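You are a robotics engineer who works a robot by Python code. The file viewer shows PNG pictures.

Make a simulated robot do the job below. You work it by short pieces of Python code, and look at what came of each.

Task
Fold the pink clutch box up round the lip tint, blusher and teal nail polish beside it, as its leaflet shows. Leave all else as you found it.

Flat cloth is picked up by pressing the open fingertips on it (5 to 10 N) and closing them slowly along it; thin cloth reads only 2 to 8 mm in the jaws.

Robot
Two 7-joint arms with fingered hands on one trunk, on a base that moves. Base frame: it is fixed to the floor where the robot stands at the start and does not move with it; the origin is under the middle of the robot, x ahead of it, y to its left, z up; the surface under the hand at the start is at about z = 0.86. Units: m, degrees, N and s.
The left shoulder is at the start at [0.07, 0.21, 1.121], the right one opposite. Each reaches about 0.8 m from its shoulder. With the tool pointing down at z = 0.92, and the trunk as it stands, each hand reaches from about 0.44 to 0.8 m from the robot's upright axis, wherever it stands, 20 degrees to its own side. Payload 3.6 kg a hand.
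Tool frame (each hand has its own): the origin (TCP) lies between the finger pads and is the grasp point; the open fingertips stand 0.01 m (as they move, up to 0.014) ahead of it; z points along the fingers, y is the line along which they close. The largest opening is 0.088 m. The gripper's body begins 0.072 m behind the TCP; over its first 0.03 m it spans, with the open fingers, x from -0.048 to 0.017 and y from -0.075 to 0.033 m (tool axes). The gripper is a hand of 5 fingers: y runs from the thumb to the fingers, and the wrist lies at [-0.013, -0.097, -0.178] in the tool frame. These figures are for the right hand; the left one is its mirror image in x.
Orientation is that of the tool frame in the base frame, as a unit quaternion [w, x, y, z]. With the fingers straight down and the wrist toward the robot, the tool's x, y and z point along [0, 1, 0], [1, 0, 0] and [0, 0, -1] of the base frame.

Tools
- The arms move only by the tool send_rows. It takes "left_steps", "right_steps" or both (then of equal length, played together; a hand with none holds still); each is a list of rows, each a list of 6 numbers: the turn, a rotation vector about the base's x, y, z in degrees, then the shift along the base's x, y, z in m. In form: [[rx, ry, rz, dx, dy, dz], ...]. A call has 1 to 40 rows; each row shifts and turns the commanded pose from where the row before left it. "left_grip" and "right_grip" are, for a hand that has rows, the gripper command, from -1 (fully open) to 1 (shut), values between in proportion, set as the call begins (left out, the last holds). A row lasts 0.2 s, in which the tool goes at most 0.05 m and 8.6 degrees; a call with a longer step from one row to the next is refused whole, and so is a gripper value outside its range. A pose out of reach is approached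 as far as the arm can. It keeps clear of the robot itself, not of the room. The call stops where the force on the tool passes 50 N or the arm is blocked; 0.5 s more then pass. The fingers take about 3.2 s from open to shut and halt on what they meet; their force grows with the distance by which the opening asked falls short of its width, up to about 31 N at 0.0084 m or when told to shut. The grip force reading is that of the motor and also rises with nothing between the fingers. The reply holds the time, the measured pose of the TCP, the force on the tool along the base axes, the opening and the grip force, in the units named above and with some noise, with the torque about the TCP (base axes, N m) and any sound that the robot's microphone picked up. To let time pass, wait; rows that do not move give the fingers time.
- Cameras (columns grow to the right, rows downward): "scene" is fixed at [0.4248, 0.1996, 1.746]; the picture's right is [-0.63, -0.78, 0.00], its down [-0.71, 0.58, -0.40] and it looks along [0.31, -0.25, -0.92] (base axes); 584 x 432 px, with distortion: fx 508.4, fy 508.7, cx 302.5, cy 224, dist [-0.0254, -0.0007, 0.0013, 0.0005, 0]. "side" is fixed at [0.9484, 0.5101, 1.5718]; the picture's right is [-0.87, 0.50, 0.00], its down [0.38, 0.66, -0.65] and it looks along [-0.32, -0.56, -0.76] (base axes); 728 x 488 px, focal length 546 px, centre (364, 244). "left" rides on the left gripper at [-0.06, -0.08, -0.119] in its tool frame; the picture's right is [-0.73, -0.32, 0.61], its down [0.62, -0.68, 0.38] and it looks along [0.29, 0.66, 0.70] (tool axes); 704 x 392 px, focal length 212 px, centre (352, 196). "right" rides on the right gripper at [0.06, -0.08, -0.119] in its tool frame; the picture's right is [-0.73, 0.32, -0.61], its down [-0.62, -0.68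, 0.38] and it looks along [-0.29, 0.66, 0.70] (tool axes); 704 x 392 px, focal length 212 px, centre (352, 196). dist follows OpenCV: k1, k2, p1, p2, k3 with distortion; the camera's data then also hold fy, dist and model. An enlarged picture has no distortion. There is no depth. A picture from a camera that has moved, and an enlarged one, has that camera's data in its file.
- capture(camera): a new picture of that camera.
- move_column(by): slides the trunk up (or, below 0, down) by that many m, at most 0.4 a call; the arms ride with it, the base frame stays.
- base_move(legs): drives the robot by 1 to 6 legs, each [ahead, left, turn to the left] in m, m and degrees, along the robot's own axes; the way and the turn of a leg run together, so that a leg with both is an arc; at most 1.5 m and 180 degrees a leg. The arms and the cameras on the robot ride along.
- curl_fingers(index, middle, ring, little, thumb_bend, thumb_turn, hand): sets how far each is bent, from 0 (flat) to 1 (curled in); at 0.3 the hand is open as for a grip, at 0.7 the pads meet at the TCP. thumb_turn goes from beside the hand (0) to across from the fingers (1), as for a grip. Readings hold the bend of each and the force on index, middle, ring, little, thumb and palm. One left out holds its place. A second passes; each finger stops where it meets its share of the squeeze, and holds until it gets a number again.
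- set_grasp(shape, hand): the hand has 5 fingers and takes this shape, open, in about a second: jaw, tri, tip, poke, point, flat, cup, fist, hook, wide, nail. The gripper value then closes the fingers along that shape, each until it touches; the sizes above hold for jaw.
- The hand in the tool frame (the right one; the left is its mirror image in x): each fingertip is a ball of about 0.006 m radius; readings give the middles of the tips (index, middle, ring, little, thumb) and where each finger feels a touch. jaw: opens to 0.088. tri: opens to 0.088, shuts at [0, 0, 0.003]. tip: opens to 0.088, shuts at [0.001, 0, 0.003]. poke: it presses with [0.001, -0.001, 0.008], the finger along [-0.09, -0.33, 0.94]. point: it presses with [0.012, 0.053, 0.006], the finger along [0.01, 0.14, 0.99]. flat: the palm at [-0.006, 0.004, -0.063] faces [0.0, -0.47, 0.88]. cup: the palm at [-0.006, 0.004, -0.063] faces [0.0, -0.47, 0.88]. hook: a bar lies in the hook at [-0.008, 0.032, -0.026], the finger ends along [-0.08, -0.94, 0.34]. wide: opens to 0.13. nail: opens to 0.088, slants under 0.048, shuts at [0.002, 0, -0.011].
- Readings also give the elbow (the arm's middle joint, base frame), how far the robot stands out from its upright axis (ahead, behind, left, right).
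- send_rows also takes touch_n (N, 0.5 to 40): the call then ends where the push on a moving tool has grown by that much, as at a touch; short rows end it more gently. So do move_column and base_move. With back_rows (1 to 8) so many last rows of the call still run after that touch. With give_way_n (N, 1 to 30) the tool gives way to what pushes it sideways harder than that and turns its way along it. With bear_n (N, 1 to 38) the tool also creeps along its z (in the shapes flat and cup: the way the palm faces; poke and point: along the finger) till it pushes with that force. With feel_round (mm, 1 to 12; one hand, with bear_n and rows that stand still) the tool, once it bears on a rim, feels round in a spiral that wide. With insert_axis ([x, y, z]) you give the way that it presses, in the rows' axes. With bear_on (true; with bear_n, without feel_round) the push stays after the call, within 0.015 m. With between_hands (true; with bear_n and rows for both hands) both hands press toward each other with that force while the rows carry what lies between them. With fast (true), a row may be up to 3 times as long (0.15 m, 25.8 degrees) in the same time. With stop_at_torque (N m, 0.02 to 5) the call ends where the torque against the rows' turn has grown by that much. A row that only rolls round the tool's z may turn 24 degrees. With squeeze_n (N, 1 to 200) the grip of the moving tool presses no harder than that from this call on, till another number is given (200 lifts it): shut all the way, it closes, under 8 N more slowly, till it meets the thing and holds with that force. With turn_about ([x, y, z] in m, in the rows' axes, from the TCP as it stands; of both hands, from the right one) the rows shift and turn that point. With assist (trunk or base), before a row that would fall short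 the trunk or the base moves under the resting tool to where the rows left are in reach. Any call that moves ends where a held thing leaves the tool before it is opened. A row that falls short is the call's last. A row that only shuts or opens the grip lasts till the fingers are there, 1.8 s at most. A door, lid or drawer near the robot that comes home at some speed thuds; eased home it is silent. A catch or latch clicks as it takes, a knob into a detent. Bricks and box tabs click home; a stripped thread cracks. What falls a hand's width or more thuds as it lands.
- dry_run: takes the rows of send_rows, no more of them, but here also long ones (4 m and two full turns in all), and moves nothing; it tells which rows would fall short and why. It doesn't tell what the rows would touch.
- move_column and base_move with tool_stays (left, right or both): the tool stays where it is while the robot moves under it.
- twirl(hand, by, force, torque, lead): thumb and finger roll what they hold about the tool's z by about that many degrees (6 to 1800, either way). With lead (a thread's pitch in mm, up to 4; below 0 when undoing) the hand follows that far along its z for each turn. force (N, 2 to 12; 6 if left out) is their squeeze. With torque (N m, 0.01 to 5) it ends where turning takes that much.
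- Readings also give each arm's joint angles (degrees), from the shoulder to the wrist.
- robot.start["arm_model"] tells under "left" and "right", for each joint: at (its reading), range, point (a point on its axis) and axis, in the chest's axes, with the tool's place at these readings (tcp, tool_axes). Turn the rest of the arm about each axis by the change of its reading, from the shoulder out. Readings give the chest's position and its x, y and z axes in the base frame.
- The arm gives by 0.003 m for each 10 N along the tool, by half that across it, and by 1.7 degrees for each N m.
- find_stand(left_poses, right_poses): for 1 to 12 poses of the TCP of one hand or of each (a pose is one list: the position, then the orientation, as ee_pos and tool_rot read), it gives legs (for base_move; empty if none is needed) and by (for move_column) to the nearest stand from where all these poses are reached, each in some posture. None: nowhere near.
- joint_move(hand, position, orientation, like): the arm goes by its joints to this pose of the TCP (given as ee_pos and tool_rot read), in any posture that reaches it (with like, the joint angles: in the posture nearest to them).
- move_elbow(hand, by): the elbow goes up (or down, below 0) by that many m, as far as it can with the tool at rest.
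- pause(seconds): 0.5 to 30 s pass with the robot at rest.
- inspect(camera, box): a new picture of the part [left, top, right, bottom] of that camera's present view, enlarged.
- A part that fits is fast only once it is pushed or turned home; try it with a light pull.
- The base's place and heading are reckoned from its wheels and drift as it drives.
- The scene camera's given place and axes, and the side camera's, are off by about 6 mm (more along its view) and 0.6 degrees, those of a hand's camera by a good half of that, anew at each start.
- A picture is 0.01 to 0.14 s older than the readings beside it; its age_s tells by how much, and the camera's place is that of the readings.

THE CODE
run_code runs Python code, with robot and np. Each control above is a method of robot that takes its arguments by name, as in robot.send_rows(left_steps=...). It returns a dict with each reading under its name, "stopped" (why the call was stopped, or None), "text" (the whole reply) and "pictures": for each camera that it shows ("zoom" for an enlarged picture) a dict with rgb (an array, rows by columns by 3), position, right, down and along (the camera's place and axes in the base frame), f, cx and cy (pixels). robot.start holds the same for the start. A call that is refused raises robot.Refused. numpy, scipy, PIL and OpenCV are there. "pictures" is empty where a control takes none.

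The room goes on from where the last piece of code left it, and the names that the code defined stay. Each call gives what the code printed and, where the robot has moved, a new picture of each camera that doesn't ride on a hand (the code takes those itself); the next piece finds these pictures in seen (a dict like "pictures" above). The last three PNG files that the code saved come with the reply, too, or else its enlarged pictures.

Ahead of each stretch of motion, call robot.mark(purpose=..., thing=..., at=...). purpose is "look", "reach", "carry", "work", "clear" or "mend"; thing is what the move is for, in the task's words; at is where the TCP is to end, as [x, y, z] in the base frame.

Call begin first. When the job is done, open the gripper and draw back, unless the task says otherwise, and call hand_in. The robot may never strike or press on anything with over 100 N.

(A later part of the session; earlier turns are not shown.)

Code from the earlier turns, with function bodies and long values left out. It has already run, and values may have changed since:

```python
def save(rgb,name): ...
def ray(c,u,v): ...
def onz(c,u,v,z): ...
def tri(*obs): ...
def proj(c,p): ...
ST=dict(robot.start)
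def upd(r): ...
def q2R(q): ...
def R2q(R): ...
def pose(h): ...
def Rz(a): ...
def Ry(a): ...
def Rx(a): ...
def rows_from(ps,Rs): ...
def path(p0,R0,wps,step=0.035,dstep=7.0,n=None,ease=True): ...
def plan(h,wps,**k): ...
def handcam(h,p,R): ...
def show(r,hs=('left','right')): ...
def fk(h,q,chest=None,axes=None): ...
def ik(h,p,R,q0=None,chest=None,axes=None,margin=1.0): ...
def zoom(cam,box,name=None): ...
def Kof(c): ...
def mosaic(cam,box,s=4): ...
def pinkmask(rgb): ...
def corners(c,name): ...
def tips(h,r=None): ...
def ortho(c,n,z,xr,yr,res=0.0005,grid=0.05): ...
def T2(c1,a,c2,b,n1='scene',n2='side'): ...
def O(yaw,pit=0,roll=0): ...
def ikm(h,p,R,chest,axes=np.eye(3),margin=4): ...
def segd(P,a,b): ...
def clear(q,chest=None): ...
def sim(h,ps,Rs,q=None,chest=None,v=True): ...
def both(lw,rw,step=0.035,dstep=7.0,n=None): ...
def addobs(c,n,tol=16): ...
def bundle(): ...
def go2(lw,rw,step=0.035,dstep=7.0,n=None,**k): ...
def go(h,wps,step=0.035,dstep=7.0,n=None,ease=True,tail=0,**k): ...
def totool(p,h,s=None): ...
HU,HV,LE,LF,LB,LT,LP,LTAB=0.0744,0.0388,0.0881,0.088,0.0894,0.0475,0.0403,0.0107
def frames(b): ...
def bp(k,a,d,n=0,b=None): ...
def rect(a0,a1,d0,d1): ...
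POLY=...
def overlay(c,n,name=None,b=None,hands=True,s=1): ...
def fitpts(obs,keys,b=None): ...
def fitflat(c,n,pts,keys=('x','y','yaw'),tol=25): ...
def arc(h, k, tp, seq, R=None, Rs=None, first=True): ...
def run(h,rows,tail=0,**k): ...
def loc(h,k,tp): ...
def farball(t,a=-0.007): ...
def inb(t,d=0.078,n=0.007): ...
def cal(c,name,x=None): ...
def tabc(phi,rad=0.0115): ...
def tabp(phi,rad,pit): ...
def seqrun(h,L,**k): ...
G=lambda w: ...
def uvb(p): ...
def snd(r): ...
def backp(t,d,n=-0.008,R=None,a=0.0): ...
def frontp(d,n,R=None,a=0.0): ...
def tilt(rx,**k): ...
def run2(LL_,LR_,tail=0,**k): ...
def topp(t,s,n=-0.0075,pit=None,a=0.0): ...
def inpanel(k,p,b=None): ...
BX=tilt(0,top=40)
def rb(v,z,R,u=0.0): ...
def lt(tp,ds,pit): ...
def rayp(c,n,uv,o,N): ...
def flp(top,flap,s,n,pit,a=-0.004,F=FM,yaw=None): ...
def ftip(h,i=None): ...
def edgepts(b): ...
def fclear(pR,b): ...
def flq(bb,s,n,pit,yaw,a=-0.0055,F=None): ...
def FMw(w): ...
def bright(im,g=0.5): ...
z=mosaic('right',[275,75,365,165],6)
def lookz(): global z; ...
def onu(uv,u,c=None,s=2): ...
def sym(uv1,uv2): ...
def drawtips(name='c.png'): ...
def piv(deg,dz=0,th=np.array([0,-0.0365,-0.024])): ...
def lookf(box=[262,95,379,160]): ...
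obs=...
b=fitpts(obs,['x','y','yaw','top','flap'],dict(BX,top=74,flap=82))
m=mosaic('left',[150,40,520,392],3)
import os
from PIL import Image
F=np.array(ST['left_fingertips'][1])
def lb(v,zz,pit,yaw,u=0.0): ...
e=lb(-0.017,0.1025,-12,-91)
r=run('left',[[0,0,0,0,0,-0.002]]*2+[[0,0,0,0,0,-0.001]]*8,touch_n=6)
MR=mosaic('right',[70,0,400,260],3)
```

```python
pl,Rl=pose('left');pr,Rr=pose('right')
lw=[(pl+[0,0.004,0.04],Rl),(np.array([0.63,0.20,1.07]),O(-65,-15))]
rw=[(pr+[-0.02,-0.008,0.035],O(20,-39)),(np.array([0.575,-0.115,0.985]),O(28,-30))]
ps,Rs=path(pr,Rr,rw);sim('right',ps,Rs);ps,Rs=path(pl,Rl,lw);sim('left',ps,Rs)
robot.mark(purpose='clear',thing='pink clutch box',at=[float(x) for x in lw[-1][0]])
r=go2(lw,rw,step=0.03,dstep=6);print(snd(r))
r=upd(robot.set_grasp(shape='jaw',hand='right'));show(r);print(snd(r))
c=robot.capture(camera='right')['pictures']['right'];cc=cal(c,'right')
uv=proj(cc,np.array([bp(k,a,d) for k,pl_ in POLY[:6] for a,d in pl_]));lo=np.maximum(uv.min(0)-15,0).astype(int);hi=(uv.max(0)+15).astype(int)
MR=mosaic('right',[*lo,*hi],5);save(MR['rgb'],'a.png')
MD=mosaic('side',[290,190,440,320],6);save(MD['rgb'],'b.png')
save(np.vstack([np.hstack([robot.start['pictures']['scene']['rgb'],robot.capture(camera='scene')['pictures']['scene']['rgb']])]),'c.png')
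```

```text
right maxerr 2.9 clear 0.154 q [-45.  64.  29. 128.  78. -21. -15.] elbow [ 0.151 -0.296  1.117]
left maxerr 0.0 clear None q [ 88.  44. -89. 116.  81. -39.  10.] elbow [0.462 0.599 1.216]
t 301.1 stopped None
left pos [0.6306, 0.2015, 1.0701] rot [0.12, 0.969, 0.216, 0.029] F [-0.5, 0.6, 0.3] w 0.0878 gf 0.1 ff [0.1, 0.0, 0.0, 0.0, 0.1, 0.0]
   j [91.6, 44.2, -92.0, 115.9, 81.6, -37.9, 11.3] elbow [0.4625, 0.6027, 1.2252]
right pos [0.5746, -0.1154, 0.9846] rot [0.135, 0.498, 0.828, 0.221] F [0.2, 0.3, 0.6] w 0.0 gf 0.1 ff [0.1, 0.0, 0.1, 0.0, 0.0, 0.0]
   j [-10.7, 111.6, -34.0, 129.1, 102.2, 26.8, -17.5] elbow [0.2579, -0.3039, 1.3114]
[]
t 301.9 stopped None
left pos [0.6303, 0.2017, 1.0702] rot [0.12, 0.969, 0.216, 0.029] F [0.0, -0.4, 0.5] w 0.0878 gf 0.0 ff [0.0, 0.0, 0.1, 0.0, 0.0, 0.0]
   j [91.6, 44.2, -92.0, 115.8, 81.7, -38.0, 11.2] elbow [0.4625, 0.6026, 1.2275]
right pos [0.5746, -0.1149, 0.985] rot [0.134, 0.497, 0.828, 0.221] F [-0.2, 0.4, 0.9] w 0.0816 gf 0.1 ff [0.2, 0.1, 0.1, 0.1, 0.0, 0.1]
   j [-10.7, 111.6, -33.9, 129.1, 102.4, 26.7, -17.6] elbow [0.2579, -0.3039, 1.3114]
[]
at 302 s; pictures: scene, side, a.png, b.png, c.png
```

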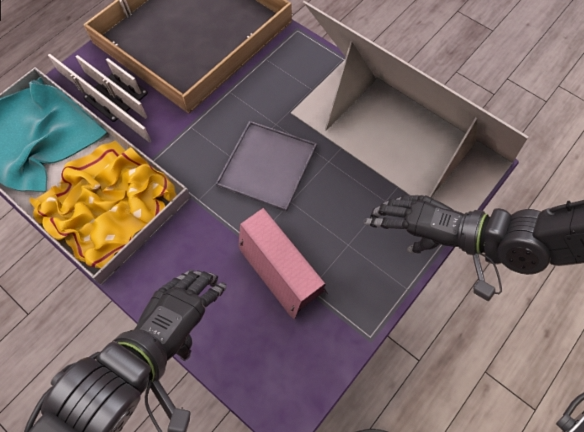

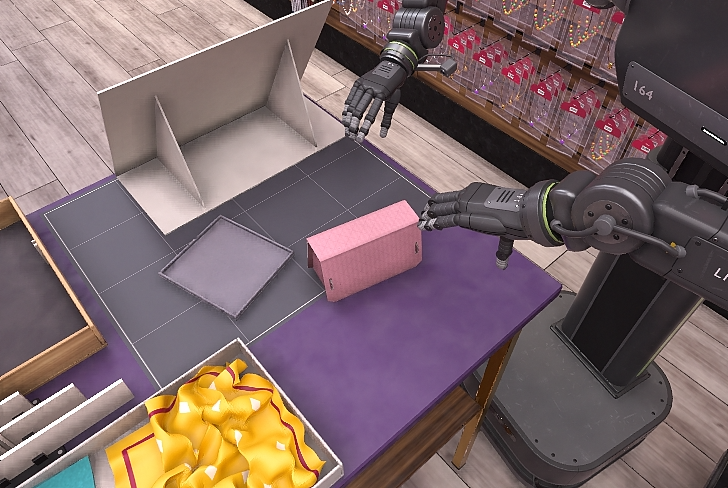

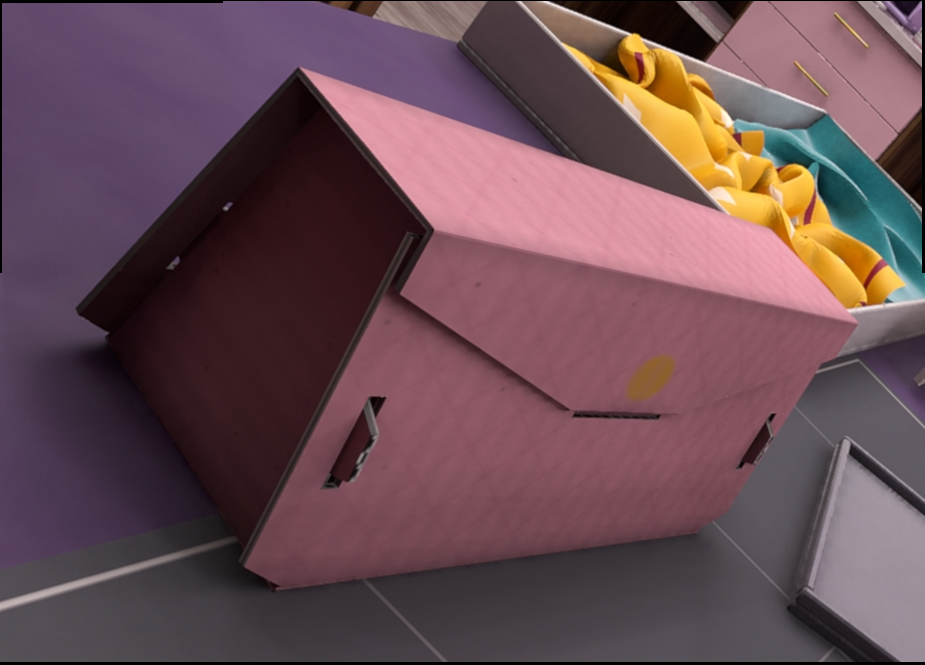

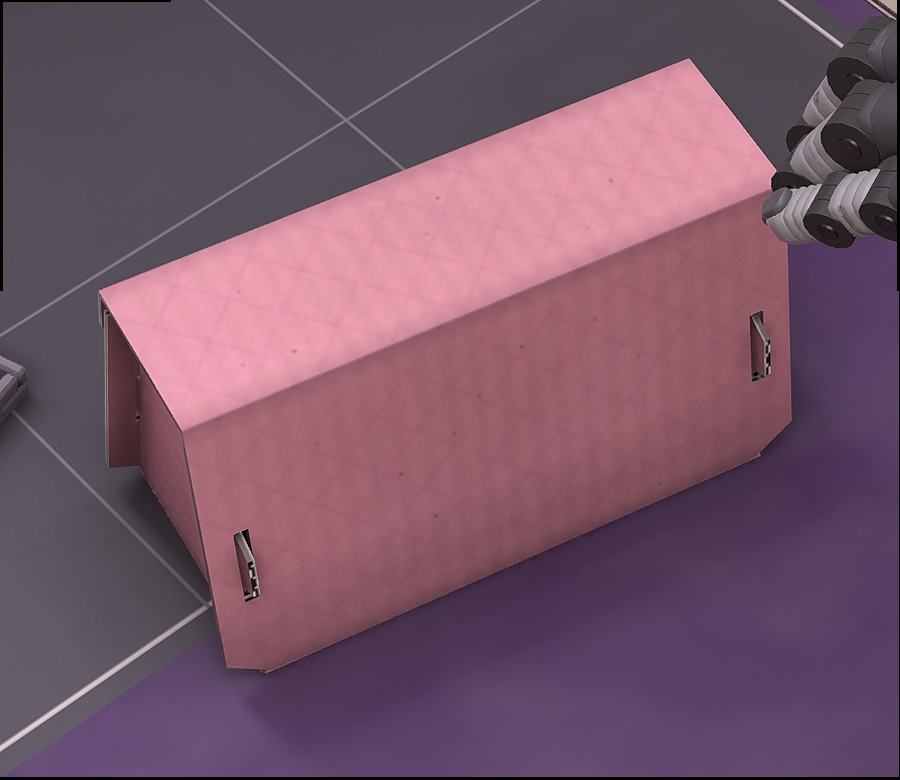

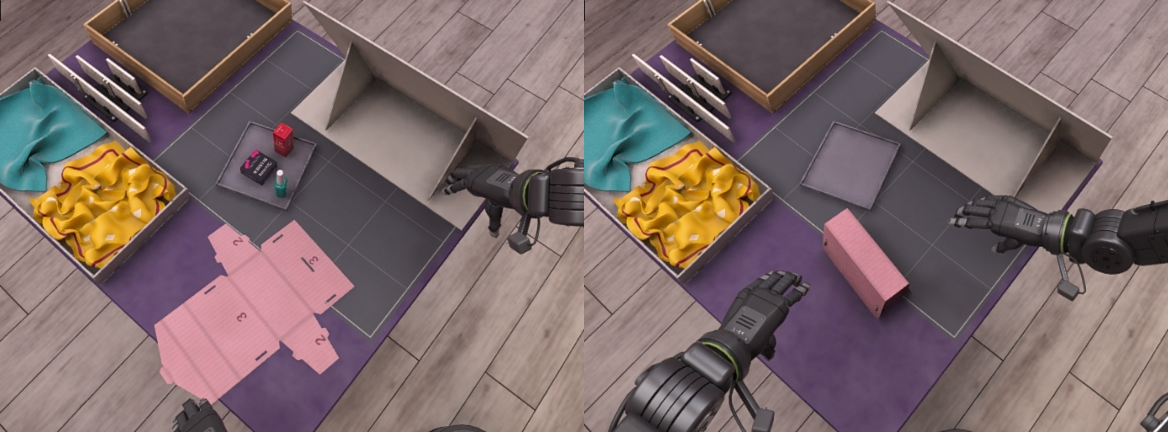

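Request:
hand_in()

```text
Handed in.
```

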